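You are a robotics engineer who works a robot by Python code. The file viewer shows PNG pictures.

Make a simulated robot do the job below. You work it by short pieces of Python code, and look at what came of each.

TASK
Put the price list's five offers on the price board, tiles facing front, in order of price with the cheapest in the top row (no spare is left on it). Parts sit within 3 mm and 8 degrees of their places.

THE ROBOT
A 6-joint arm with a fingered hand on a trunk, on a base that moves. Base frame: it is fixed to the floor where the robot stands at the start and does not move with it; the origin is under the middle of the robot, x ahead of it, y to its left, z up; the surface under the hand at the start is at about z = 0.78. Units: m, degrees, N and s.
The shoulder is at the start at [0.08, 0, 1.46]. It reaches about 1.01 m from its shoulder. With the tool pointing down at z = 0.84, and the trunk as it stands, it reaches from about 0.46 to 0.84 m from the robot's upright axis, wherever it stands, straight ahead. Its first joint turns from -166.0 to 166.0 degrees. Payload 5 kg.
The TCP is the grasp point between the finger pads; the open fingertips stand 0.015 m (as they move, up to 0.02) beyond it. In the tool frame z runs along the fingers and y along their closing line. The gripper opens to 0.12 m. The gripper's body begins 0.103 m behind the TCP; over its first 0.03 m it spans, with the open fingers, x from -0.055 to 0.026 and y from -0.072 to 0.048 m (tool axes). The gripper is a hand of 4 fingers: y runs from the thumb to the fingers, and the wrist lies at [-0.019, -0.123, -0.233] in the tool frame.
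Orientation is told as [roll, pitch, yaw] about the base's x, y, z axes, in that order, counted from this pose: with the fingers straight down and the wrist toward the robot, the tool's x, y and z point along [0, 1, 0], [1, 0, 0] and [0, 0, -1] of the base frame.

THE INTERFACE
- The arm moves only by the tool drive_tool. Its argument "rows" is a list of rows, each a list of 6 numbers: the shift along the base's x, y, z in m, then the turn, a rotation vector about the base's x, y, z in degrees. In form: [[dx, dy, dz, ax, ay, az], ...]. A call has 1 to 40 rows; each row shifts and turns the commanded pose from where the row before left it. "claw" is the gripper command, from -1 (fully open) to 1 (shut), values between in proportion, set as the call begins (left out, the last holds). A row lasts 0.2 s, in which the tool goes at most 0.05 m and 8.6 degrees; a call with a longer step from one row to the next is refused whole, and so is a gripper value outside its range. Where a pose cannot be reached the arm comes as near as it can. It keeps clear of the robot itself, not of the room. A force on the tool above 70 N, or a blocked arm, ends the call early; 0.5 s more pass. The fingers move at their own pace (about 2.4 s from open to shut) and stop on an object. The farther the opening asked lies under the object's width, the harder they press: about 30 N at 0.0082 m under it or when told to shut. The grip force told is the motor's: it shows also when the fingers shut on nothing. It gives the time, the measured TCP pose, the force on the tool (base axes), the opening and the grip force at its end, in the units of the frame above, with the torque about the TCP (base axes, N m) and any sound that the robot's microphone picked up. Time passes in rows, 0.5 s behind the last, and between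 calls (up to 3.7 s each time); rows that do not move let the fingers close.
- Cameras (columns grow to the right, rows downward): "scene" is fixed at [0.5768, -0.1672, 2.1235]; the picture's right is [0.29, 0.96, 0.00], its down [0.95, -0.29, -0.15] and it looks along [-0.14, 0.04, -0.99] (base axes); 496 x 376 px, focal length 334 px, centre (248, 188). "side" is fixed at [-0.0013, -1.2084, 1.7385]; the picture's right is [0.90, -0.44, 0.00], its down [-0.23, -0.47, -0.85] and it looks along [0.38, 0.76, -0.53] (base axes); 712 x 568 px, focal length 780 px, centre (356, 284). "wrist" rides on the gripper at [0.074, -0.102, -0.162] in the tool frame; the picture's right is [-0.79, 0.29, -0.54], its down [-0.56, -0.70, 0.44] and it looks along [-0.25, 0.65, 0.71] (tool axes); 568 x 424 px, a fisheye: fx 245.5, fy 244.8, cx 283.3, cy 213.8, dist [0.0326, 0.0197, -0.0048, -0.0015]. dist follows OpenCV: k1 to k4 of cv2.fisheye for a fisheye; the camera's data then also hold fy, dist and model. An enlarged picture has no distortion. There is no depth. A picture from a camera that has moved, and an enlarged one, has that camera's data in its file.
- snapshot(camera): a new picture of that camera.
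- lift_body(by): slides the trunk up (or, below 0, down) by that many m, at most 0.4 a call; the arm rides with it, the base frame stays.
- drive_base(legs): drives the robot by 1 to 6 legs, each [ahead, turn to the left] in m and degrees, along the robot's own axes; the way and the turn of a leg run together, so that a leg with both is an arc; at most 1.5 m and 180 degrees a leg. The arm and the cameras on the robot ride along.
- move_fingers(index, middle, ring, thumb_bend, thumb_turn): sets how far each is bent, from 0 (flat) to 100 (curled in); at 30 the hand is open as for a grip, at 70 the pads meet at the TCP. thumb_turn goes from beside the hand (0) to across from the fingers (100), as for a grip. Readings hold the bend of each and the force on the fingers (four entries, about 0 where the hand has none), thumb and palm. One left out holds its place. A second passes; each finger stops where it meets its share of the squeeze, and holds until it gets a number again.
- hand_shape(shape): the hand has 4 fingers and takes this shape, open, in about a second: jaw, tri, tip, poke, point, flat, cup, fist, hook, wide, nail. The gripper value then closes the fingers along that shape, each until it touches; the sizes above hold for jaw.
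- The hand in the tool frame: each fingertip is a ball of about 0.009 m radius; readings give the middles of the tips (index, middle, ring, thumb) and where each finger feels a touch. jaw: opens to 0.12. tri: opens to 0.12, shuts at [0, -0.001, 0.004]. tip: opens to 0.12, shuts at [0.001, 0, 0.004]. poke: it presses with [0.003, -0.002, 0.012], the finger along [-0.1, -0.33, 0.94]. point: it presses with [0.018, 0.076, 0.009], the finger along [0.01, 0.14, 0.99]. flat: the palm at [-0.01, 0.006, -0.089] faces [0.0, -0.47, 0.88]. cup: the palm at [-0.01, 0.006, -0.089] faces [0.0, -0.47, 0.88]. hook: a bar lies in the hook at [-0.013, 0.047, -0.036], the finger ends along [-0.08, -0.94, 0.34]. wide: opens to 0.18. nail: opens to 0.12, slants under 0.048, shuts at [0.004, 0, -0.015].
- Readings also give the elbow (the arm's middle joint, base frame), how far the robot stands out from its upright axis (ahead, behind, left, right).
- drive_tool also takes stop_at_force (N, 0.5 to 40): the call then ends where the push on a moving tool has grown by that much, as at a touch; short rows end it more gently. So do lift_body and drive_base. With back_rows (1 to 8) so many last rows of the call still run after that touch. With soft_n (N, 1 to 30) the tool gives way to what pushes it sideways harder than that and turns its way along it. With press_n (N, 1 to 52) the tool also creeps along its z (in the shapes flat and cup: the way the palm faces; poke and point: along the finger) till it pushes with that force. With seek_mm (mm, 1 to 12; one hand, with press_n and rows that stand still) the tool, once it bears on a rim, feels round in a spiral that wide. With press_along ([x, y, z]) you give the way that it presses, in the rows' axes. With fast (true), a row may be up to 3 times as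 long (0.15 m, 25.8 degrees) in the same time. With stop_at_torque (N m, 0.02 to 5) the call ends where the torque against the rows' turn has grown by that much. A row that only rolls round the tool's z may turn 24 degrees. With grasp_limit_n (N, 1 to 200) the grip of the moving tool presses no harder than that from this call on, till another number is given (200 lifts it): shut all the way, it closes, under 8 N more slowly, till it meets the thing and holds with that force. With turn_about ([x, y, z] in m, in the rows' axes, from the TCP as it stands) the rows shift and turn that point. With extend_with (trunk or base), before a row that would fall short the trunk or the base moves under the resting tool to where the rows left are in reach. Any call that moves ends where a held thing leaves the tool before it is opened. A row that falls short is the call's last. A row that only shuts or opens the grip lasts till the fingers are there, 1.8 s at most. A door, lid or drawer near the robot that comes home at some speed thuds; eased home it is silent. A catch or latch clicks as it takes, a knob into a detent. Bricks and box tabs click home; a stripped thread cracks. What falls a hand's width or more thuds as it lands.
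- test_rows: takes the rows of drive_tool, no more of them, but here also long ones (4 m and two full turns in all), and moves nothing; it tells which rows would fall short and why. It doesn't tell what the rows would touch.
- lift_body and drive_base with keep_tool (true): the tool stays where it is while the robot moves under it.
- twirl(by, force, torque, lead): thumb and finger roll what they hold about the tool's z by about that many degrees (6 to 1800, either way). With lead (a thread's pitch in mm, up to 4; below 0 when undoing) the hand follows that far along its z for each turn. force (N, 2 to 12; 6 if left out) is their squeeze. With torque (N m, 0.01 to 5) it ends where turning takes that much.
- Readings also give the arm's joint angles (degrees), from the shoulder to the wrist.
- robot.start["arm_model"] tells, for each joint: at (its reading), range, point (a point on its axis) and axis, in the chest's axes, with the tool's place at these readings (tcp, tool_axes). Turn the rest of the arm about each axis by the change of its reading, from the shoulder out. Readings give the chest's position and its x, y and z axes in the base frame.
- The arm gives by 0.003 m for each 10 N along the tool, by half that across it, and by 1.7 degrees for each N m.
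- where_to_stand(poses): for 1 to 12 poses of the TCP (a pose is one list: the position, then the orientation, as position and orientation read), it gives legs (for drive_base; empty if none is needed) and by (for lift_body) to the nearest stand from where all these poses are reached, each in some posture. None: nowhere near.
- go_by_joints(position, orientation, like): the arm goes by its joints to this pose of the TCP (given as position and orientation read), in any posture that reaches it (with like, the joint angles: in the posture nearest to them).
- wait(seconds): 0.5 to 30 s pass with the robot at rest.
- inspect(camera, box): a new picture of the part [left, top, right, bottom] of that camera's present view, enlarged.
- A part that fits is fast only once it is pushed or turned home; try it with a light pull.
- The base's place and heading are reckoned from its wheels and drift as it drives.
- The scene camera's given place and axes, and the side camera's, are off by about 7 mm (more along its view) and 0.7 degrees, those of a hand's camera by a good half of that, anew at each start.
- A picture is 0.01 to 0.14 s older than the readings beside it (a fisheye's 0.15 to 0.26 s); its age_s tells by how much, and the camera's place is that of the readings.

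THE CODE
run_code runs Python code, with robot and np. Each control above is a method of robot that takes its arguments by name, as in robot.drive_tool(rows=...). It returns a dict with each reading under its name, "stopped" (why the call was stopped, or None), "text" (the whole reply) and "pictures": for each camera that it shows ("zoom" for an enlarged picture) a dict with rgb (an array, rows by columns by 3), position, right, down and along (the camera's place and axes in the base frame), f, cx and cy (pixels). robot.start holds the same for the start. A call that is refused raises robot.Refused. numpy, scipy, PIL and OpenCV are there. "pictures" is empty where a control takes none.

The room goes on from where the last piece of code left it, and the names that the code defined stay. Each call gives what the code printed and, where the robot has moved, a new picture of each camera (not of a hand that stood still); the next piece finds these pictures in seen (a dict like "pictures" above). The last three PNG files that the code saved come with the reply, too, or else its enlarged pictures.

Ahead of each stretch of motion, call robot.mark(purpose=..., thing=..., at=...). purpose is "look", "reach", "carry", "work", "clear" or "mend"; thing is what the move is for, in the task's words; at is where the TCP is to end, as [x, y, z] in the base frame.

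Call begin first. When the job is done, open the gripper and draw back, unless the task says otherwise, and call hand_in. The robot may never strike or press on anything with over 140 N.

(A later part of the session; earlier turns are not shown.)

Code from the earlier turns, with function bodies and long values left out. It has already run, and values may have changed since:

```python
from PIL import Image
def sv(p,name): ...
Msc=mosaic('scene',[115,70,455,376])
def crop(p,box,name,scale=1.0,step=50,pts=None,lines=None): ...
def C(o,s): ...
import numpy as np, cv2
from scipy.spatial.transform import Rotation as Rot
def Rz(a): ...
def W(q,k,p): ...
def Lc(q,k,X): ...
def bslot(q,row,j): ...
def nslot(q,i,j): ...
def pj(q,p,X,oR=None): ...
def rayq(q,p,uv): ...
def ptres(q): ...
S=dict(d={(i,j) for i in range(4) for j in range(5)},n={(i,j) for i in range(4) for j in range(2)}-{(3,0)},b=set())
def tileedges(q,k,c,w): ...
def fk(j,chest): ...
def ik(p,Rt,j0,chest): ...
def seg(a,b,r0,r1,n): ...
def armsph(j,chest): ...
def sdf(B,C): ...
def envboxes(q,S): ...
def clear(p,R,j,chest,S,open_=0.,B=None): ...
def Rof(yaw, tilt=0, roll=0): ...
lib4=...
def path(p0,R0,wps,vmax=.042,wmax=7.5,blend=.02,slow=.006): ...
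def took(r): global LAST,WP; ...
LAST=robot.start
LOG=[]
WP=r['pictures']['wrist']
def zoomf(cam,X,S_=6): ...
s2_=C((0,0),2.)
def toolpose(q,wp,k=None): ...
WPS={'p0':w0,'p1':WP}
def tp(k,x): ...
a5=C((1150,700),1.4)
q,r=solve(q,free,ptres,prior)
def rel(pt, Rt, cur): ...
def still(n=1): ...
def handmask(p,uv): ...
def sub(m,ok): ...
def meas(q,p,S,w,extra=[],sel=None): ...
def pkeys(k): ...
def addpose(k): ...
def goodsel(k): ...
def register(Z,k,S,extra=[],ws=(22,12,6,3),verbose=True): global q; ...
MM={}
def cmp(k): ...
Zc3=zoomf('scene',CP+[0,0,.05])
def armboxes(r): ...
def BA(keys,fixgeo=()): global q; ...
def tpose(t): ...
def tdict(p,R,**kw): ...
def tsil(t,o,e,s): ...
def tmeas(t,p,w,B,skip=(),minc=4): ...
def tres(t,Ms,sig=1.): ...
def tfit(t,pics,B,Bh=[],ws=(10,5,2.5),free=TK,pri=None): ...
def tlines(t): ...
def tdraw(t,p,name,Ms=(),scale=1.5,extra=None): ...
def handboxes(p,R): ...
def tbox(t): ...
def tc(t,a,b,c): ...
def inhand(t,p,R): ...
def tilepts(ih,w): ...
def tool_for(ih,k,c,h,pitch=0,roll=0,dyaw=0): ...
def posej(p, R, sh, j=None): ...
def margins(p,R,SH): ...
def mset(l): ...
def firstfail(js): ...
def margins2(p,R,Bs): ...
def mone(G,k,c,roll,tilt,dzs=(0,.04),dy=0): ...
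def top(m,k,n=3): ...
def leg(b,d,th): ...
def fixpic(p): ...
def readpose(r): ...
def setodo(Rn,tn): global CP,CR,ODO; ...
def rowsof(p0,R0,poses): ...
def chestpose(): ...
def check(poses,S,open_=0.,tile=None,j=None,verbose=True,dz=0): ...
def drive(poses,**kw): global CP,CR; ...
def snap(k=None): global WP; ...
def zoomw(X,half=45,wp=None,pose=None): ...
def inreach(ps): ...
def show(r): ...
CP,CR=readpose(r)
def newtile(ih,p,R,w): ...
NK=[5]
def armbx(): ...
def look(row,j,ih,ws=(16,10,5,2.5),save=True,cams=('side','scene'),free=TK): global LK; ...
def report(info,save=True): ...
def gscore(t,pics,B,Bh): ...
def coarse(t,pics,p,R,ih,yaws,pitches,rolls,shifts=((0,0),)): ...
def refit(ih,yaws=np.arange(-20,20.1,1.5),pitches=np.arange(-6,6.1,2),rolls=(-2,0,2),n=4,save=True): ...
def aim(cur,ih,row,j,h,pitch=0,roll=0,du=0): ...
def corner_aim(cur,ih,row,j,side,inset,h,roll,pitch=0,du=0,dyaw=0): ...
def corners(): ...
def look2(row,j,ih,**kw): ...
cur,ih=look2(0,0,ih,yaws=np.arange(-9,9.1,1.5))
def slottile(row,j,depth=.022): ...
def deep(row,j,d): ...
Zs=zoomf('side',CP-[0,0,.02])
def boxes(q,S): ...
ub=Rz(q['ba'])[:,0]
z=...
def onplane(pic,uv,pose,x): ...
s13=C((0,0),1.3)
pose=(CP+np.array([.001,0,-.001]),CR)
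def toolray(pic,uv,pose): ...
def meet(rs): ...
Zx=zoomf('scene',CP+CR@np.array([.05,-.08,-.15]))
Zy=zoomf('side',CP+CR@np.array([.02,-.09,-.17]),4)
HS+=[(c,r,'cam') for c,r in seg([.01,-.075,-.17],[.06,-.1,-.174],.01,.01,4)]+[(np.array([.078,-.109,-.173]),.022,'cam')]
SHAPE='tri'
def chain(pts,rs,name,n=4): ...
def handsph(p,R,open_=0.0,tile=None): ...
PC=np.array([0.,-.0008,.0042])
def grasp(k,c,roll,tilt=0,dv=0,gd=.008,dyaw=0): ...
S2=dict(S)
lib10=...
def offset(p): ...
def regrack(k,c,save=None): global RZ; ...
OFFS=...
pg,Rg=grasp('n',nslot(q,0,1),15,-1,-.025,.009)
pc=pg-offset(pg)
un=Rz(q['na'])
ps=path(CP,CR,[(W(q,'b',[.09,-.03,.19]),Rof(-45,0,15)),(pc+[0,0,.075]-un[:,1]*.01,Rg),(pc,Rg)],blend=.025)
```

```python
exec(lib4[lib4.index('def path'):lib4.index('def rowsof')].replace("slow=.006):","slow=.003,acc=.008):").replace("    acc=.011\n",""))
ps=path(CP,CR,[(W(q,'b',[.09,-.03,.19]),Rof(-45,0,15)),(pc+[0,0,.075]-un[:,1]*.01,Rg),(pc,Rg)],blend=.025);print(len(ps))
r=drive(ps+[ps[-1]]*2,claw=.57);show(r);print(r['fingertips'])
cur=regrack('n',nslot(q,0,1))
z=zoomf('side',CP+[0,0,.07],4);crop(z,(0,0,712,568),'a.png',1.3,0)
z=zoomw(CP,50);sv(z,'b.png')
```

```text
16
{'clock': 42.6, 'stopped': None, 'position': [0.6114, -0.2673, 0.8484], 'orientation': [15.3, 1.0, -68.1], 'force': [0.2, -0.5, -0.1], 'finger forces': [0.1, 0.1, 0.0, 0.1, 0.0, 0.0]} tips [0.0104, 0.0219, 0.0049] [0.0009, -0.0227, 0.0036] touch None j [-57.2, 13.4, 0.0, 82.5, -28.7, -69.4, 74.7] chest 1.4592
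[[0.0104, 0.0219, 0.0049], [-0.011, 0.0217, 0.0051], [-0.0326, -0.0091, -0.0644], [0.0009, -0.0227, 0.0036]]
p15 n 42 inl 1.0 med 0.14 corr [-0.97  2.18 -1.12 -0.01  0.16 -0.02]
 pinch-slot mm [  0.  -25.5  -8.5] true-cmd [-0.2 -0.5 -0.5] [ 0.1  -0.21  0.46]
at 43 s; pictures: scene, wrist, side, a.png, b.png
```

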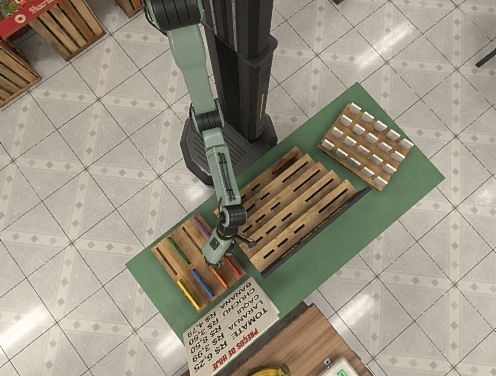

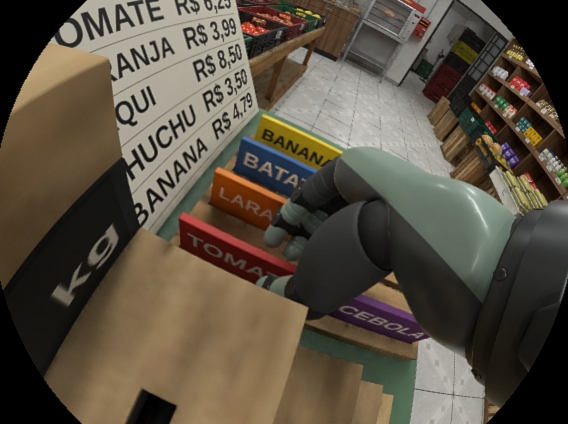

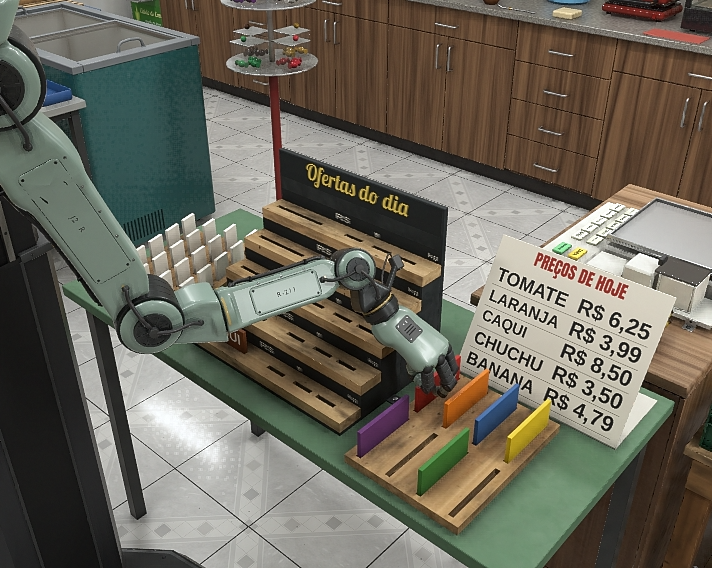

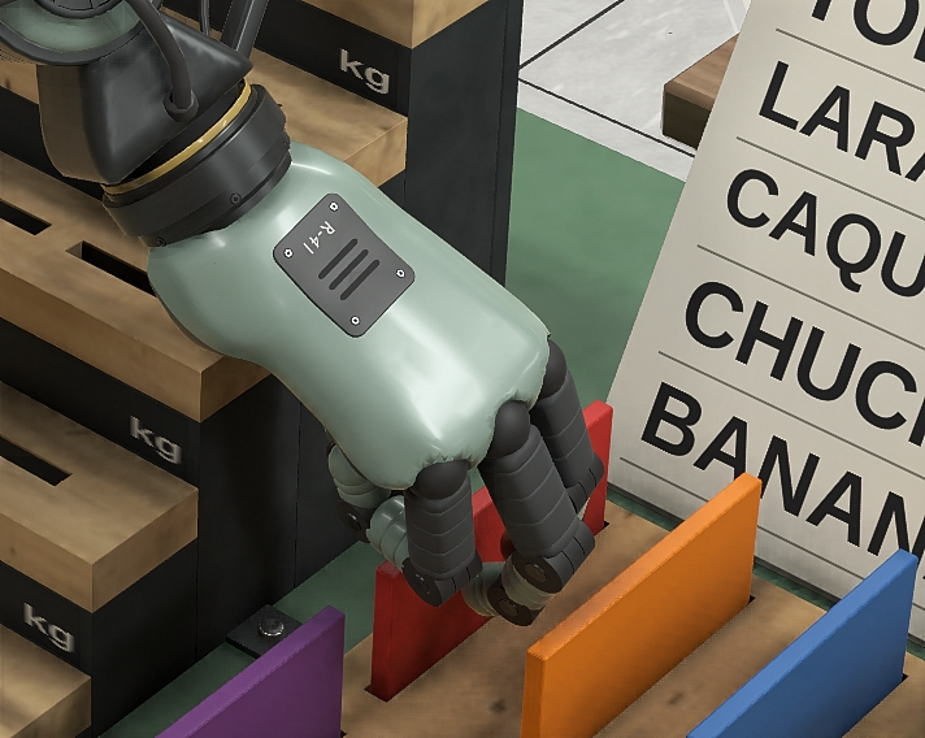

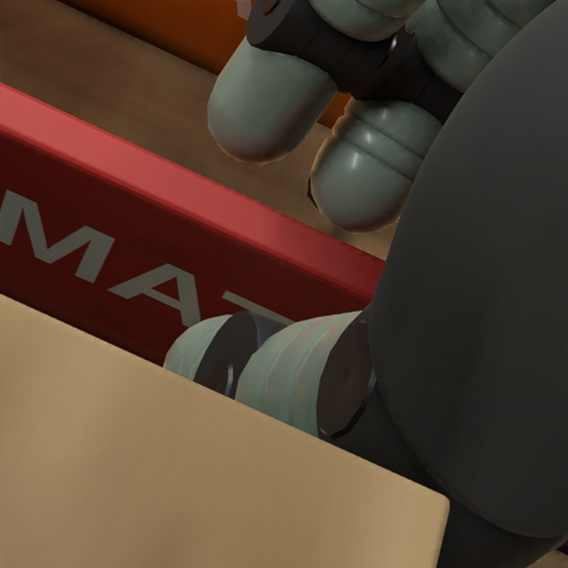

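```python
def ih_from(k,c,cur,dp=0):
    a=W(q,k,np.array(c)+[0,0,q['th']]);return (a-cur[0])@cur[1],cur[1].T@Rz(q[k+'a'])@Rot.from_euler('y',dp,degrees=True).as_matrix()
r=drive(still(1),claw=1,grasp_limit_n=15);show(r);print(r['fingertips'],r['finger_force'])
ih=ih_from('n',nslot(q,0,1),cur);S['n'].discard((0,1))
def tf(ih,k,c,h,**kw):
    p,R=tool_for(ih,k,c,h,**kw);return p-offset(p),R
wp=[(CP+[0,0,.085],CR),tf(ih,'b',[.07,-.03,.05],.105,dyaw=-55),tf(ih,'b',[.07,.2,.05],.09,dyaw=-5),tf(ih,'b',bslot(q,1,0)[0]+[-.003,-.01,0],.06),tf(ih,'b',bslot(q,1,0)[0],.010)]
ps=path(CP,CR,wp,blend=.025);check(ps[2:],S,0,tilepts(ih,.13));print([((p-CP)*1000).round(1).tolist() for p,R in ps[:4]])
```

```text
{'clock': 44.3, 'stopped': None, 'position': [0.6113, -0.2674, 0.8482], 'orientation': [15.3, 0.9, -68.1], 'force': [0.8, 0.3, 0.7], 'finger forces': [6.3, 8.0, 0.0, 0.1, 13.9, 0.0]} tips [0.0114, 0.0093, 0.0054] [0.0009, -0.013, 0.0028] touch [[0.0106, 0.0023, 0.0051], [-0.0107, 0.0018, 0.0052], None, [-0.0001, -0.0063, 0.0024]] j [-57.2, 13.4, 0.0, 82.5, -28.7, -69.4, 74.6] chest 1.4592
[[0.0114, 0.0093, 0.0054], [-0.0111, 0.008, 0.0053], [-0.0325, -0.0076, -0.071], [0.0009, -0.013, 0.0028]] 14.7
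21 rows; clear {'upper': (0.269, 0), 'elbow': (0.253, 1), 'fore': (0.122, 0), 'wrist': (0.098, 0), 'palm': (0.051, 0), 'cam': (0.053, 0), 'index': (0.018, 20), 'thumb': (0.025, 0), 'curl': (0.039, 20), 'mid': (0.012, 20), 'tile': (0.011, 20)} 
 jmin [-81.  -7.  89. -28. -96.  -5.] jmax [-41.  15. 130.  23. -76.  72.] ikerr 0.0
[[0.0, -0.0, 6.6], [0.0, -0.0, 20.6], [-0.0, -0.0, 42.0], [-0.5, -0.1, 70.8]]
at 44 s; pictures: scene, wrist, side
```

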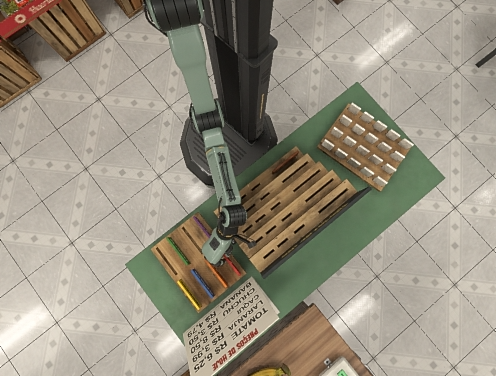

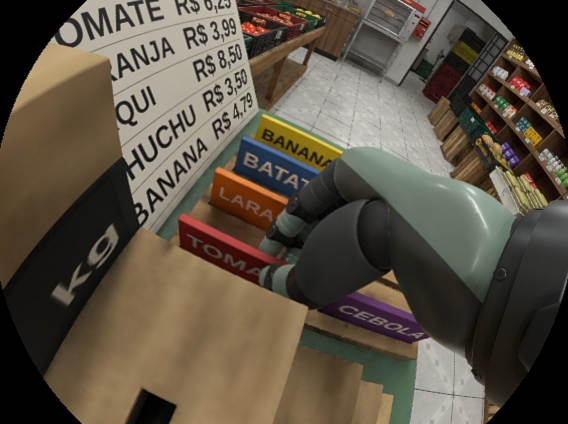

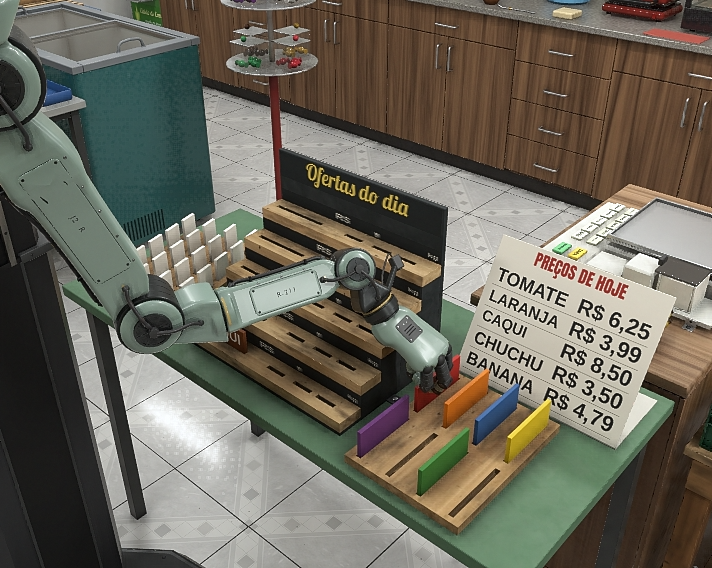

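```python
ihp=ih_from('n',nslot(q,0,1),cur,3)
wp=[(CP+[0,0,.085],CR),tf(ihp,'b',[.07,-.03,.05],.105,dyaw=-55),tf(ihp,'b',[.07,.2,.05],.09,dyaw=-5),tf(ihp,'b',bslot(q,1,0)[0]+[-.003,-.01,0],.06),tf(ihp,'b',bslot(q,1,0)[0],.011)]
ps=path(CP,CR,wp,blend=.025)
if inreach(ps):
    robot.mark(purpose='carry',thing='TOMATE tile',at=[float(x) for x in ps[-1][0]-[0,0,.02]])
    r=drive(ps+[ps[-1]]*2);show(r);print(r['fingertips'])
    cur,ih=look2(1,0,ihp,yaws=np.arange(-6,6.1,1.5),pitches=np.arange(-8,8.1,2),rolls=(-4,-2,0,2));OFFS.append((CP.copy(),cur[0]-CP))
```

```text
{'clock': 49.5, 'stopped': None, 'position': [0.3924, 0.0658, 0.9316], 'orientation': [15.2, -2.0, 21.9], 'force': [0.6, 0.0, -1.3], 'finger forces': [7.4, 7.1, 0.0, 0.0, 14.6, 0.0]} tips [0.0114, 0.0093, 0.0054] [0.0009, -0.0133, 0.004] touch [[0.0122, 0.0033, 0.0055], [-0.0122, 0.002, 0.0057], None, [0.0007, -0.0066, 0.0034]] j [-80.9, -9.0, 0.0, 121.5, 13.1, -73.0, 4.9] chest 1.4592
[[0.0114, 0.0093, 0.0054], [-0.0129, 0.008, 0.006], [-0.0331, -0.0053, -0.0774], [0.0009, -0.0133, 0.004]]
 fit {'n': 190, 'inl': 0.88, 'med': 0.24, 'sd': array([0.04, 0.07, 0.09, 0.07, 0.04, 0.03])} per cam [74, 54, 62]
 bottom-slot mm [-0.9  1.9 10.7] rpy [ 0.58 -0.01 -0.24] | in hand [27.9 -1.4  3.4] [-14.7   1.7  -1.2] | true-cmd [ 1.2  0.2 -0.5]
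  corner 1 [-0.6  1.9 11.3]  corner -1 [-1.1  1.9 10. ]
at 50 s; pictures: scene, wrist, side, look.png
```

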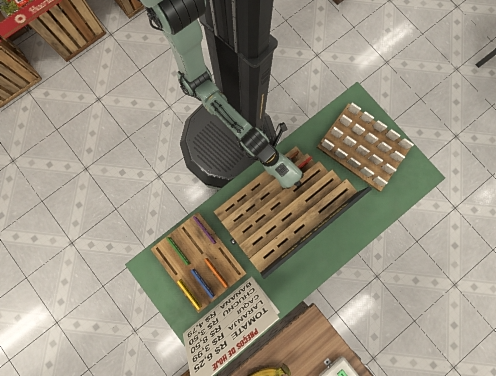

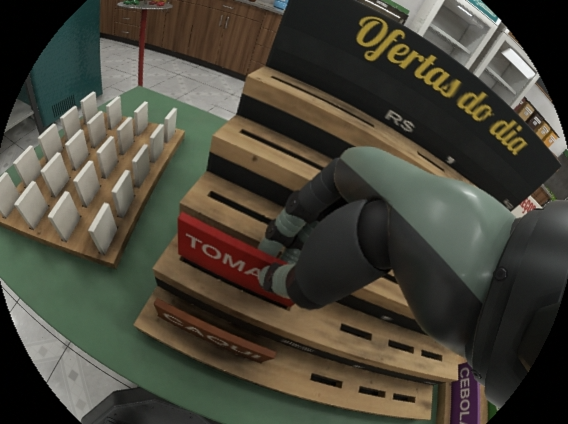

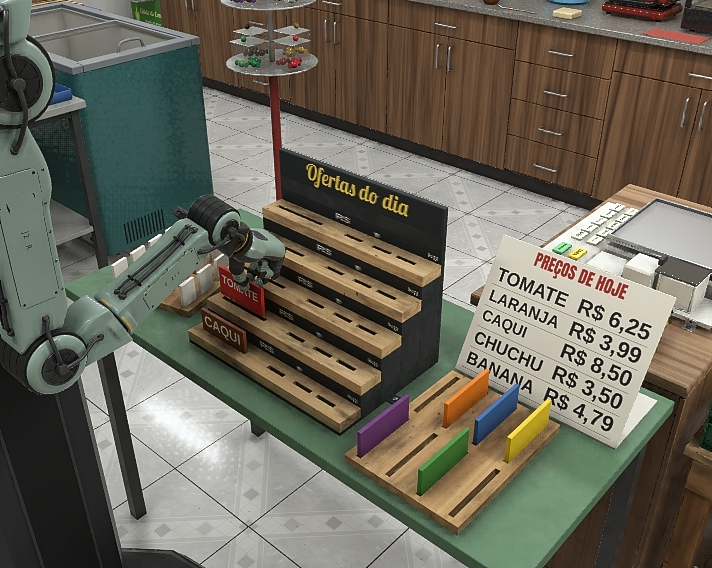

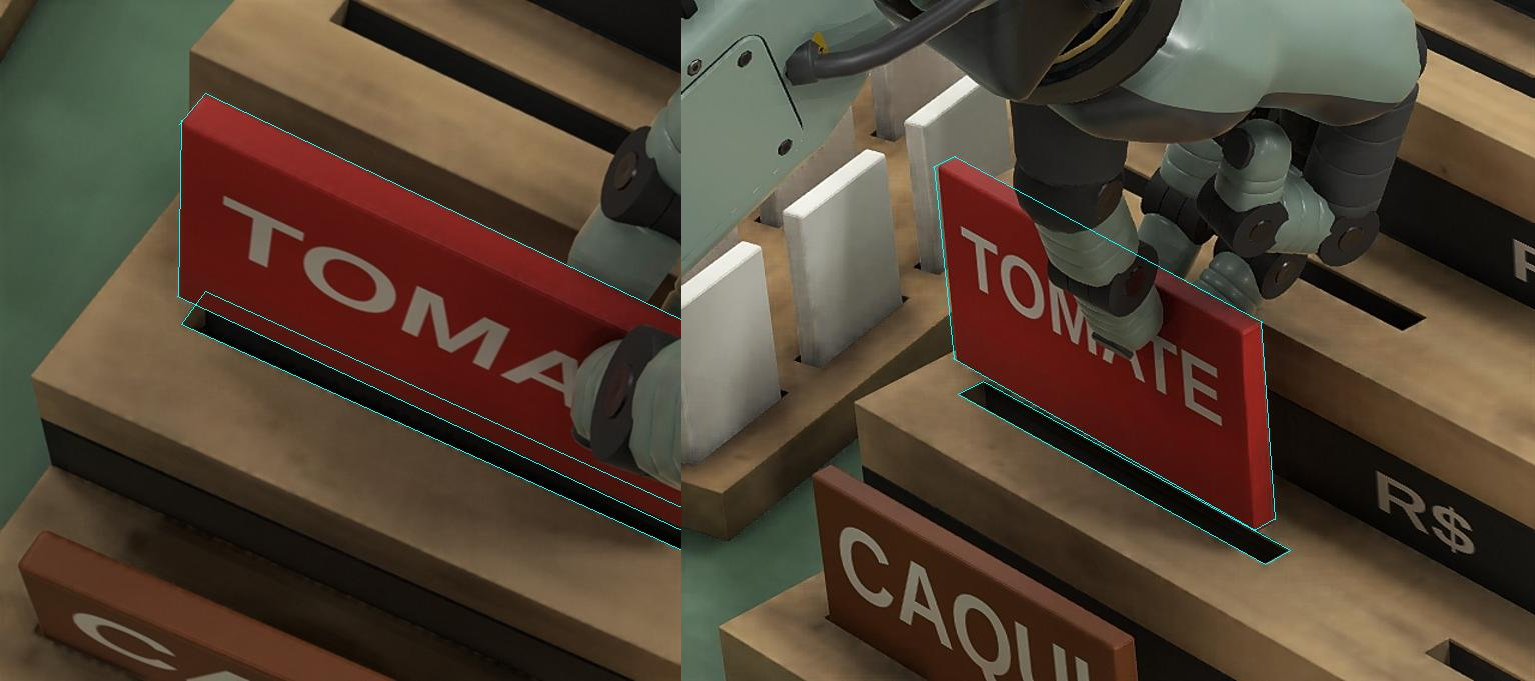

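```python
s12=C((0,0),1.2)
for nm,uv,x in(('midDIP',(1288-681,277),-.025),('ringPIP',(1352-681,241),-.047),('ringDIP',(1262-681,235),-.044)):
    print(nm,onplane(LK['F'][0],s12(*uv),cur,x).round(4))
print('idxDIP',onplane(LK['Z'][0],s12(625,173),cur,.021))
S1=dict(S);S1['b']=set()
for pitch in(0,-3):
  for d in(6,8,10,12,14):
    g=tool_for(ih,'b',bslot(q,1,0)[0],-d/1000,pitch);print(pitch,d,[{k:v[0] for k,v in check([g],S1,o,verbose=False)[0].items() if k in('mid','index','curl')} for o in(-.0015,.005)])
```

```text
midDIP [-0.025   0.0207 -0.0109]
ringPIP [-0.047   0.0197 -0.0418]
ringDIP [-0.044  -0.0127 -0.0603]
idxDIP [ 0.021   0.0216 -0.0048]
0 6 [{'index': 0.006, 'curl': 0.025, 'mid': 0.0}, {'index': 0.002, 'curl': 0.025, 'mid': -0.003}]
0 8 [{'index': 0.005, 'curl': 0.023, 'mid': -0.001}, {'index': 0.0, 'curl': 0.023, 'mid': -0.005}]
0 10 [{'index': 0.004, 'curl': 0.021, 'mid': -0.003}, {'index': -0.002, 'curl': 0.021, 'mid': -0.007}]
0 12 [{'index': 0.004, 'curl': 0.019, 'mid': -0.004}, {'index': -0.003, 'curl': 0.019, 'mid': -0.008}]
0 14 [{'index': 0.004, 'curl': 0.017, 'mid': -0.006}, {'index': -0.003, 'curl': 0.017, 'mid': -0.009}]
-3 6 [{'index': 0.009, 'curl': 0.027, 'mid': 0.003}, {'index': 0.005, 'curl': 0.027, 'mid': 0.0}]
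-3 8 [{'index': 0.008, 'curl': 0.025, 'mid': 0.002}, {'index': 0.003, 'curl': 0.025, 'mid': -0.002}]
-3 10 [{'index': 0.007, 'curl': 0.023, 'mid': 0.0}, {'index': 0.002, 'curl': 0.023, 'mid': -0.004}]
-3 12 [{'index': 0.007, 'curl': 0.021, 'mid': -0.002}, {'index': 0.001, 'curl': 0.021, 'mid': -0.005}]
-3 14 [{'index': 0.007, 'curl': 0.019, 'mid': -0.003}, {'index': 0.001, 'curl': 0.019, 'mid': -0.006}]
at 50 s; pictures: none, as the robot has not moved
```

```python
def handsph(p,R,open_=0.0,tile=None):
    o=open_;L=list(HS);xi=.011 if SHAPE=='tri' else .003
    L+=chain([[xi,.0095+o,.005],[xi,.017+o*.85,-.013],[.01,.026+o*.55,-.044],[.011,.036,-.095]],[.009,.0105,.012,.012],'index')+[(np.array([xi,.019+o,.002]),.0035,'index')]
    L+=chain([[0,-.013-o,.004],[-.002,-.026-o*.7,-.027],[-.004,-.041-o*.3,-.069],[-.005,-.05,-.115]],[.01,.013,.016,.02],'thumb')
    L+=chain([[-.034,-.011,-.057],[-.036,.021,-.042],[-.038,.032,-.095]],[.012,.012,.012],'curl')
    if SHAPE=='tri': L+=chain([[-.012,.008+o,.0055],[-.013,.021+o*.9,-.011],[-.014,.039+o*.6,-.041],[-.014,.036,-.098]],[.009,.0105,.012,.012],'mid')+[(np.array([-.012,.0165+o,.008]),.0035,'mid')]
    else: L+=chain([[-.012,-.004,-.046],[-.013,.03,-.038],[-.014,.036,-.098]],[.012,.013,.012],'curl')
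    return [(p+R@c,r,n) for c,r,n in L]
def insert_rows(cur,ih,row,j,depth,pitch,roll=2.5,side=1):
    w=q['nw'] if j==0 else q['dw'];dz=w*np.sin(np.radians(roll))
    L=[(.0015,.004,roll,pitch*.5),(.0015,.001,roll,pitch*.7),(.001,-.002,roll,pitch),(0,-.0035,roll*.5,pitch),(0,-.005,0,pitch),(0,-depth,0,pitch)]
    return [corner_aim(cur,ih,row,j,side,i,h,ro,pi,du=h*np.tan(np.radians(pi))*(h<0)*.5*-1*-1) for i,h,ro,pi in L]
ps=insert_rows(cur,ih,1,0,.009,-2)
print(np.array(rowsof(CP,CR,ps)).round(4))
r=drive(ps,stop_at_force=3);show(r)
z=zoomf('side',CP-[0,0,.02]);crop(z,(0,0,712,568),'a.png',1.3,0)
```

```text
[[-0.0001 -0.0001 -0.0024 -2.501  -2.0457  0.2156]
 [-0.0004 -0.0002 -0.003   0.147  -0.372   0.    ]
 [-0.0008  0.0002 -0.003   0.2205 -0.558  -0.    ]
 [ 0.0002 -0.0003 -0.0035  1.1618  0.4591  0.0436]
 [ 0.0006 -0.0012 -0.0035  1.1618  0.4591  0.0436]
 [ 0.0001  0.     -0.004   0.      0.      0.    ]]
STOPPED stopped in row 6: the force on the tool changed by as much as was asked; the commanded pose now lies on the row's line, as far along as the tool got
{'clock': 51.5, 'stopped': "stopped in row 6: the force on the tool changed by as much as was asked; the commanded pose now lies on the row's line, as far along as the tool got", 'position': [0.3932, 0.0639, 0.9138], 'orientation': [14.8, -4.1, 22.4], 'force': [0.8, 0.5, 0.8], 'finger forces': [7.0, 8.6, 0.0, 0.1, 14.4, 0.0]} tips [0.0114, 0.0093, 0.0054] [0.0009, -0.0133, 0.004] touch [[0.0122, 0.0034, 0.0053], [-0.012, 0.0021, 0.0046], None, [-0.0004, -0.0072, 0.003]] j [-80.6, -10.7, 0.0, 119.6, 13.9, -67.9, 2.5] chest 1.4591
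at 51 s; pictures: scene, wrist, side, a.png
```

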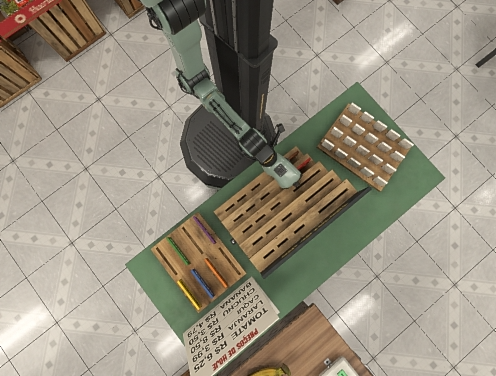

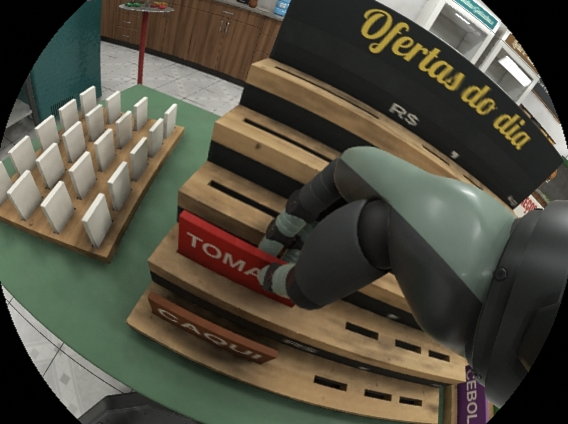

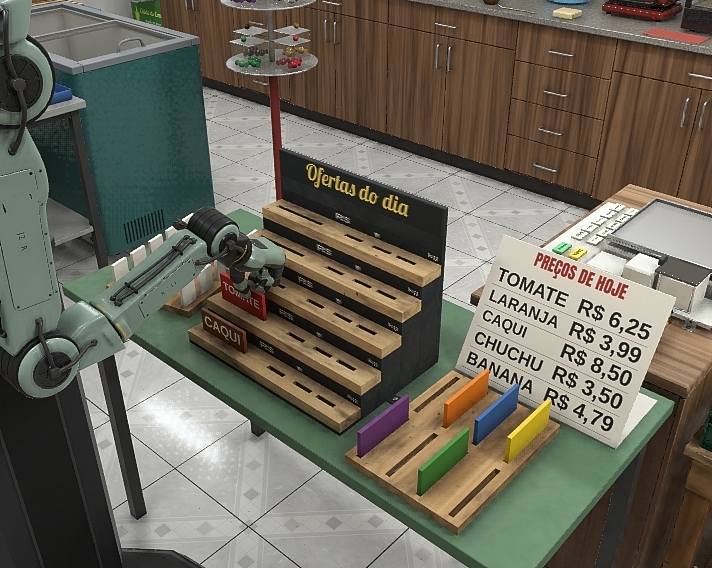

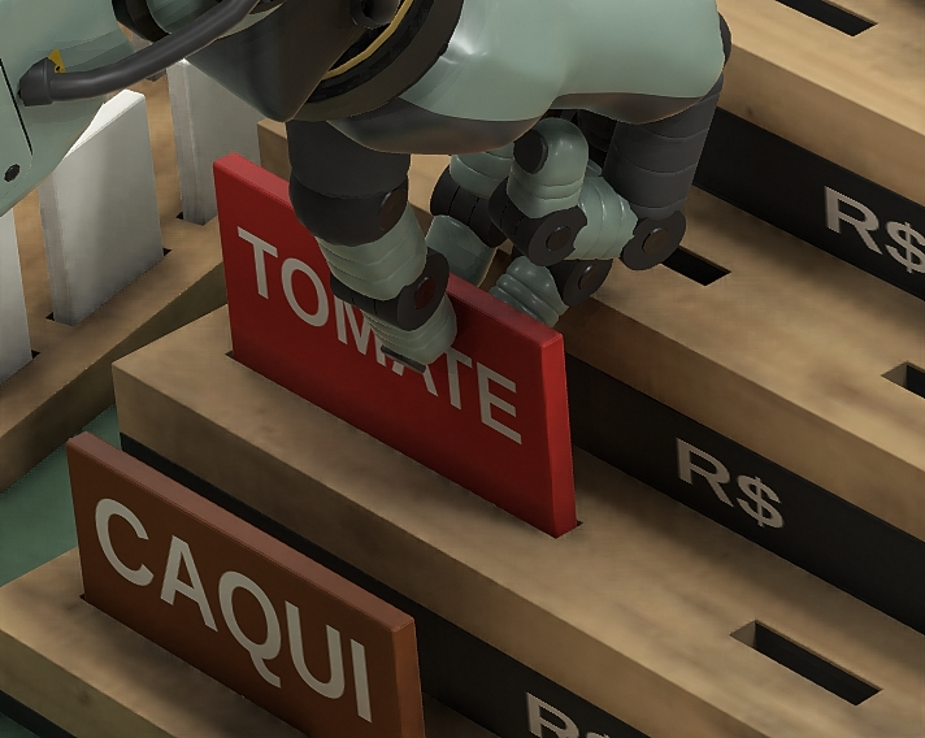

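```python
def seated(row,j,name=None):
    t0=slottile(row,j,.015);z=zoomf('side',tbox(t0)[0]+[0,0,.01]);S_=dict(S);S_['b']=S['b']-{(row,j)}
    try:
        t,Ms,info=tfit(t0,[z],boxes(q,S_),handboxes(CP,CR)+armbx(),ws=(8,4,2),free=['z','x','y','pa'],pri={'x':(t0['x'],.001),'y':(t0['y'],.001),'pa':(0,1.)})
        print(' seated',(row,j),'top-slot mm',((Lc(q,'b',tpose(t)[0])-bslot(q,row,j)[0])*1000).round(1),round(t['pa'],1),info['n'],info['inl'])
    except Exception as e: print('fit failed',e)
    if name: tdraw(t0,z,name,(),1.)
def release(up=.035,claw=.8,back=.001):
    robot.mark(purpose='clear',thing=THING,at=[float(x) for x in CP+[0,0,up]])
    ps=still(1)+path(CP,CR,[(CP-ub*back+[0,0,up],CR)],slow=.004);r=drive(ps,claw=claw);show(r);print([l for l in r['text'].split('\n') if 'sound' in l or 'heard' in l])
THING='TOMATE tile';release();S['b'].add((1,0));seated(1,0,'a.png')
```

```text
{'clock': 53.7, 'stopped': None, 'position': [0.3925, 0.0638, 0.951], 'orientation': [14.8, -3.8, 22.4], 'force': [0.7, 0.6, 1.2], 'finger forces': [0.1, 0.1, 0.0, 0.0, 0.0, 0.0]} tips [0.0113, 0.0153, 0.0047] [0.0001, -0.0164, 0.0028] touch None j [-80.6, -9.4, 0.0, 124.6, 13.3, -74.1, 4.2] chest 1.4592
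[]
 seated (1, 0) top-slot mm [ 2.8  3.6 47.6] -0.0 59 1.0
at 54 s; pictures: scene, wrist, side, a.png
```

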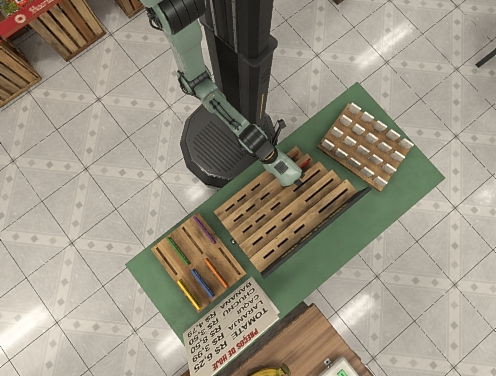

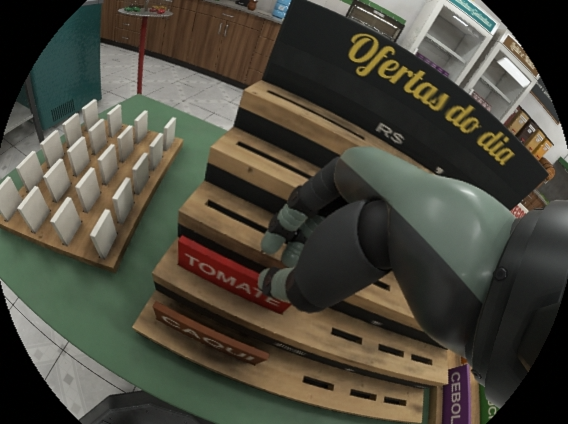

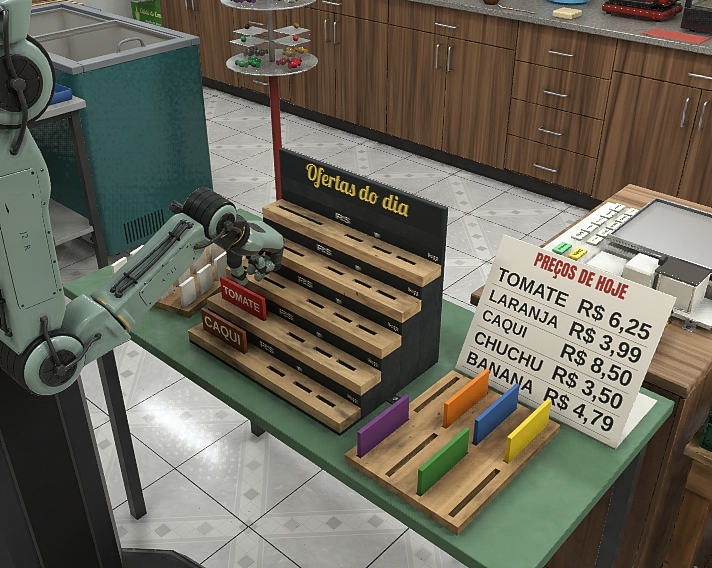

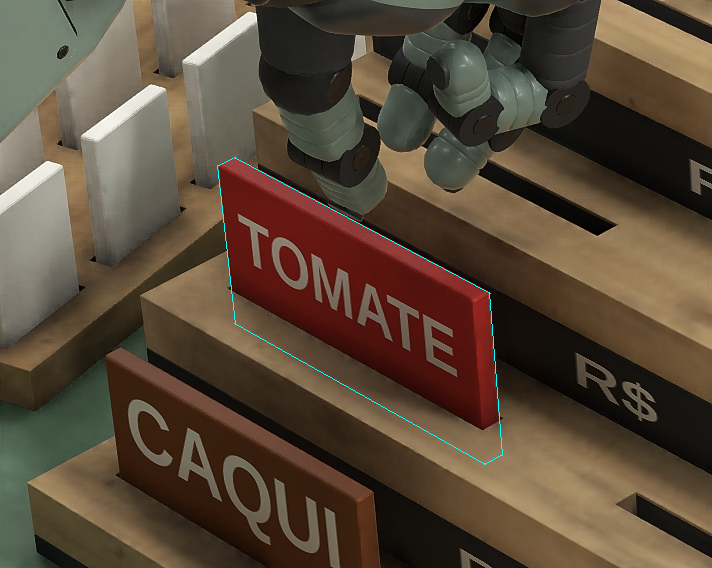

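```python
def seated(row,j,name=None):
    t0=slottile(row,j,.015);z=zoomf('side',tbox(t0)[0]+[0,0,.01]);S_=dict(S);S_['b']=S['b']-{(row,j)}
    try:
        t,Ms,info=tfit(t0,[z],boxes(q,S_),handboxes(CP,CR)+armbx(),ws=(6,3,2),free=['z','pa'],pri={'pa':(0,.3)})
        print(' seated',(row,j),'top above step mm',((Lc(q,'b',tpose(t)[0])-bslot(q,row,j)[0])*1000).round(1)[2],info['n'],info['inl'])
    except Exception as e: print('fit failed',e)
    if name: tdraw(t0,z,name,(),1.)
seated(1,0)
def without(k,ij):
    S_=dict(S);S_[k]=S[k]-{ij};return S_
def minclear(o,skip=()): return min(v[0] for k,v in o.items() if k not in skip)
for roll in(0,5,10):
    g=grasp('n',nslot(q,3,1),roll,2,0,.008);o,J,e=check([g],without('n',(3,1)),.01,j=np.array([-40,35,50,-20,-50,60.]),verbose=False);print(roll,minclear(o),J[0].round(0),e)
def reach_name(ij,roll,tilt,gd=.008,dv=0):
    pg,Rg=grasp('n',nslot(q,*ij),roll,tilt,dv,gd);pc=pg-offset(pg);c=Lc(q,'b',CP)
    ps=path(CP,CR,[(W(q,'b',[c[0]-.01,c[1]-.05,c[2]+.035]),Rof(10,0,10)),(W(q,'b',[.11,-.06,max(.19,c[2])]),Rof(-45,0,roll)),(pc+[0,0,.075],Rg),(pc,Rg)],blend=.03)
    o,J,e=check(ps,without('n',ij),.01);return ps,pg,o
ps,pg,o=reach_name((3,1),5,2)
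if minclear(o)>.008 and inreach(ps):
    THING='BANANA tile';robot.mark(purpose='reach',thing=THING,at=[float(x) for x in pg])
    r=drive(ps+[ps[-1]]*2,claw=.57);show(r);cur=regrack('n',nslot(q,3,1))
```

```text
seated (1, 0) top above step mm 50.4 62 1.0
0 0.02 [-46.  48.  24. -39. -54.  73.] 2.6740472374809395e-07
5 0.02 [-45.  42.  37. -35. -55.  69.] 3.496486796496246e-08
10 0.02 [-43.  37.  44. -31. -53.  68.] 3.7037138682917183e-07
22 rows; clear {'upper': (0.272, 12), 'elbow': (0.257, 13), 'fore': (0.114, 21), 'wrist': (0.08, 21), 'palm': (0.088, 0), 'cam': (0.079, 14), 'index': (0.033, 0), 'thumb': (0.02, 21), 'curl': (0.057, 21), 'mid': (0.027, 0)} 
 jmin [-80.  -9.  37. -35. -91.   5.] jmax [-45.  42. 131.  12. -55.  69.] ikerr 0.0
{'clock': 58.5, 'stopped': None, 'position': [0.7058, -0.4352, 0.852], 'orientation': [4.7, -1.8, -68.2], 'force': [0.6, 0.6, -0.7], 'finger forces': [0.0, 0.0, 0.1, 0.0, 0.0, 0.0]} tips [0.011, 0.0206, 0.0043] [-0.0006, -0.0228, 0.0031] touch None j [-44.7, 41.2, 0.0, 38.1, -34.2, -55.6, 68.5] chest 1.4592
p17 n 26 inl 0.88 med 0.12 corr [-0.69  0.1  -1.28  0.15  0.12 -0.03]
 pinch-slot mm [-0.4 -0.3 -5.6] true-cmd [-0.4 -0.2  1.7] [0.21 0.32 0.22]
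at 59 s; pictures: scene, wrist, side, 334_zoom.png, 335_zoom.png, 336_zoom.png
```

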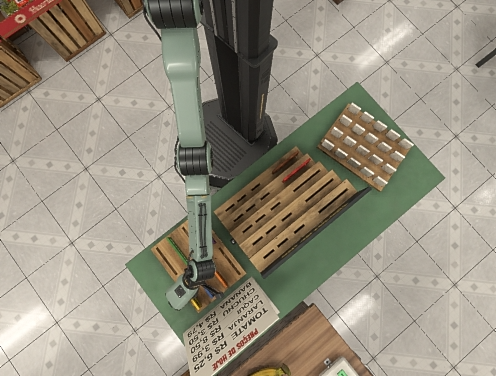

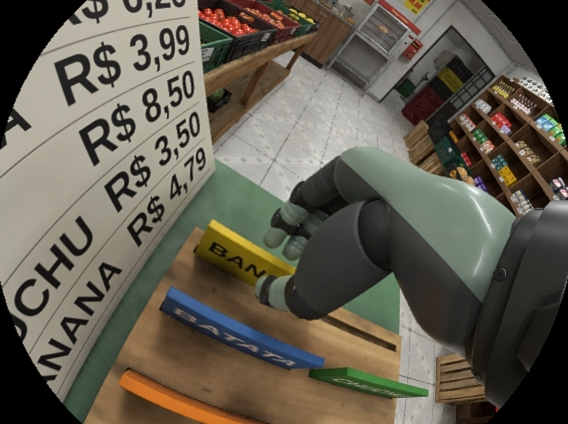

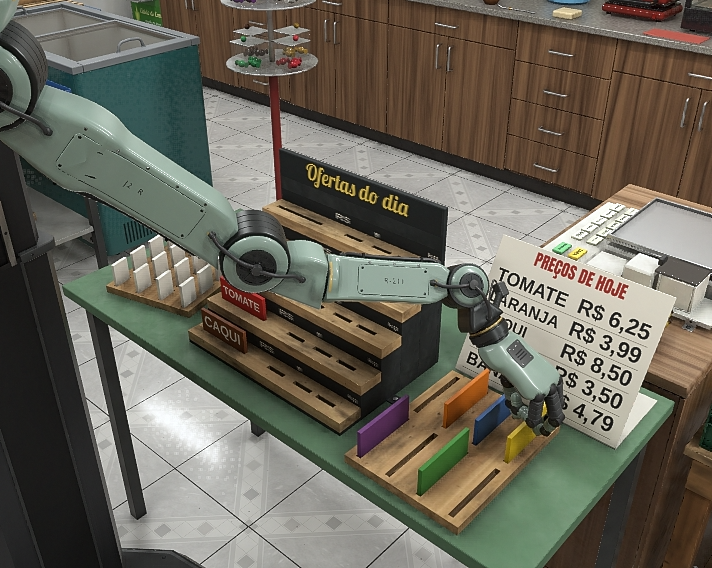

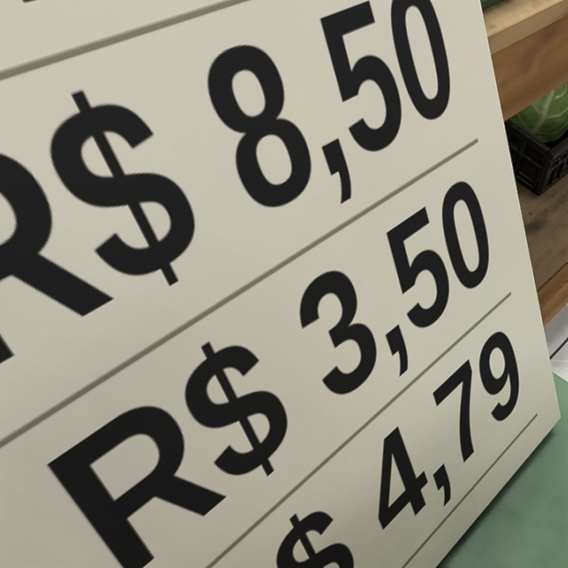

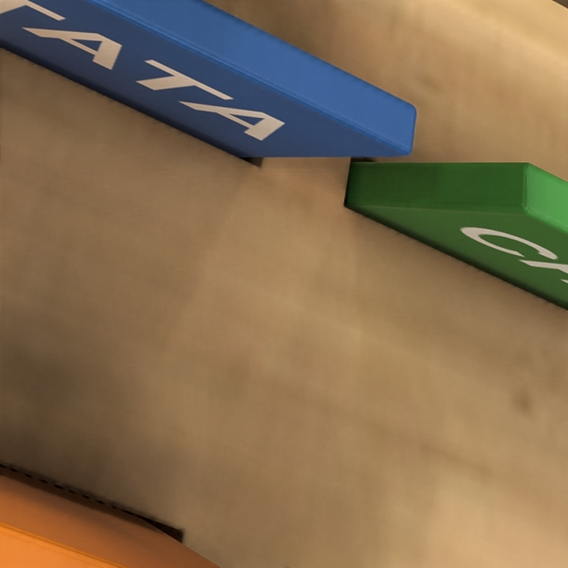

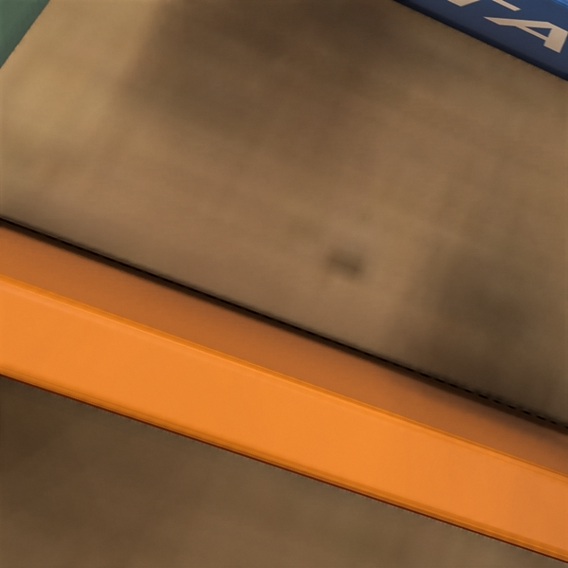

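```python
def tiny(): Image.new('RGB',(8,8)).save('z.png')
def close_on(k,c,cur,dv=0,gd=.008):
    e=W(q,k,np.array(c)+[0,dv,q['th']-gd])-(cur[0]+cur[1]@PC);el=e@Rz(q[k+'a'])
    el=np.where(np.abs(el)>[.0008,.002,.001],el,0);e=Rz(q[k+'a'])@el
    ps=[(CP+e,CR)]*(2 if np.any(el) else 1)
    r=drive(ps,claw=1,grasp_limit_n=15);show(r)
    return (cur[0]+e,cur[1])
def gripped(r):
    f=r['finger forces'];return f[4]>9 and (SHAPE=='tip' or min(f[0],f[1])>2.5)
def carry_name(ij,row,cur,dp,h=.009,pitch=0):
    ihp=ih_from('n',nslot(q,*ij),cur,dp);c=bslot(q,row,0)[0];S['n'].discard(ij)
    wp=[(CP+[0,0,.09],CR),tf(ihp,'b',[min(c[0]-.01,.11),-.05,max(c[2],.05)],.095,dyaw=-55),tf(ihp,'b',[c[0]-.02,.2,c[2]],.09,dyaw=-5,pitch=pitch),tf(ihp,'b',c+[-.003,-.01,0],.06,pitch=pitch),tf(ihp,'b',c,h,pitch=pitch)]
    ps=path(CP,CR,wp,blend=.025);o,J,e=check(ps[2:],S,0,tilepts(ihp,.13));return ps,ihp,o
cur=close_on('n',nslot(q,3,1),cur)
ps,ihp,o=carry_name((3,1),2,cur,1.5)
if gripped(LAST) and minclear(o)>.006 and inreach(ps):
    robot.mark(purpose='carry',thing=THING,at=[float(x) for x in ps[-1][0]-[0,0,.02]])
    r=drive(ps+[ps[-1]]*2);show(r)
    cur,ih=look2(2,0,ihp,yaws=np.arange(-4.5,4.6,1.5),pitches=np.arange(-6,6.1,2),rolls=(-2,0,2));OFFS.append((CP.copy(),cur[0]-CP))
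```

```text
{'clock': 59.4, 'stopped': None, 'position': [0.706, -0.4351, 0.8484], 'orientation': [4.8, -1.8, -68.2], 'force': [0.1, 0.9, 0.2], 'finger forces': [0.1, 0.0, 0.1, 0.1, 0.1, 0.1]} tips [0.0109, 0.0112, 0.0047] [0.0003, -0.0153, 0.0035] touch None j [-44.7, 41.2, 0.0, 37.5, -34.4, -55.1, 68.9] chest 1.4592
22 rows; clear {'upper': (0.272, 6), 'elbow': (0.258, 5), 'fore': (0.135, 0), 'wrist': (0.1, 0), 'palm': (0.077, 21), 'cam': (0.087, 3), 'index': (0.017, 21), 'thumb': (0.035, 21), 'curl': (0.049, 21), 'mid': (0.014, 21), 'tile': (0.009, 21)} 
 jmin [-92.   2.  49. -31. -98.  -0.] jmax [-45.  39. 132.   7. -63.  63.] ikerr 0.0
at 59 s; pictures: scene, wrist, side
```

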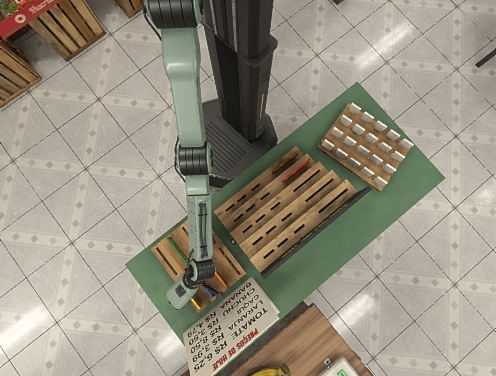

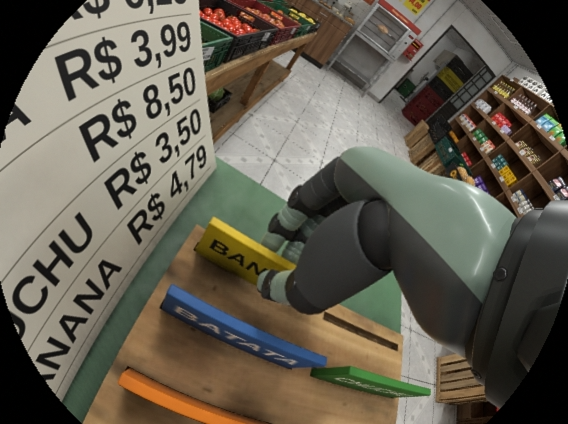

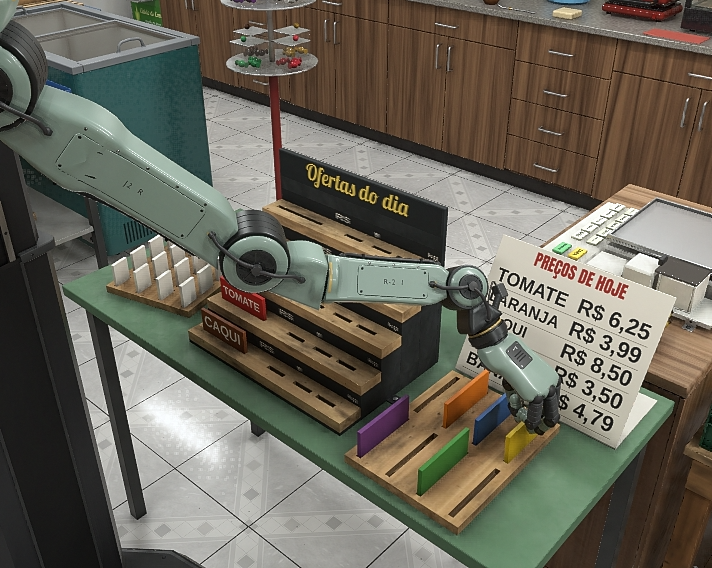

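```python
def close_on(k,c,cur,dv=0,gd=.008):
    e=W(q,k,np.array(c)+[0,dv,q['th']-gd])-(cur[0]+cur[1]@PC);el=e@Rz(q[k+'a'])
    el=np.where(np.abs(el)>[.0008,.002,.001],el,0);e=Rz(q[k+'a'])@el
    ps=[(CP+e,CR)]*(5 if np.any(el) else 1)
    r=drive(ps,claw=1,grasp_limit_n=15)
    if not gripped(r): r=took(robot.wait(seconds=.5))
    show(r);return (cur[0]+e,cur[1])
r=took(robot.wait(seconds=.7));show(r)
if gripped(LAST) and inreach(ps):
    robot.mark(purpose='carry',thing=THING,at=[float(x) for x in ps[-1][0]-[0,0,.02]])
    r=drive(ps+[ps[-1]]*2);show(r)
    cur,ih=look2(2,0,ihp,yaws=np.arange(-4.5,4.6,1.5),pitches=np.arange(-6,6.1,2),rolls=(-2,0,2));OFFS.append((CP.copy(),cur[0]-CP))
```

```text
{'clock': 60.1, 'stopped': None, 'position': [0.7064, -0.4353, 0.8483], 'orientation': [4.7, -1.8, -68.2], 'force': [0.5, 0.4, -0.6], 'finger forces': [6.2, 5.9, 0.1, 0.0, 11.8, 0.0]} tips [0.0109, 0.0105, 0.0043] [-0.0001, -0.012, 0.0032] touch [[0.0117, 0.0025, 0.0038], [-0.0112, 0.0025, 0.0046], None, [0.0006, -0.0045, 0.0036]] j [-44.7, 41.2, 0.0, 37.4, -34.4, -55.1, 69.0] chest 1.4591
{'clock': 65.7, 'stopped': None, 'position': [0.4341, 0.1134, 0.9824], 'orientation': [4.6, -3.1, 21.5], 'force': [-0.6, -0.3, -0.6], 'finger forces': [6.4, 6.1, 0.0, 0.1, 12.5, 0.0]} tips [0.0104, 0.0092, 0.0041] [-0.0003, -0.0131, 0.0029] touch [[0.011, 0.0024, 0.0042], [-0.0111, 0.0029, 0.004], None, [-0.0003, -0.0043, 0.0028]] j [-92.3, 2.1, 0.0, 120.6, -3.4, -82.6, 11.6] chest 1.4592
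 fit {'n': 188, 'inl': 0.99, 'med': 0.18, 'sd': array([0.04, 0.05, 0.06, 0.06, 0.04, 0.04])} per cam [59, 89, 40]
 bottom-slot mm [-0.5  3.5 10.5] rpy [ 0.2  -0.37  0.3 ] | in hand [ 2.  -0.9 -3.6] [-4.4  2.6 -0.1] | true-cmd [0.2 2.2 1. ]
  corner 1 [-0.8  3.5 10.7]  corner -1 [-0.2  3.5 10.3]
at 66 s; pictures: scene, wrist, side, look.png
```

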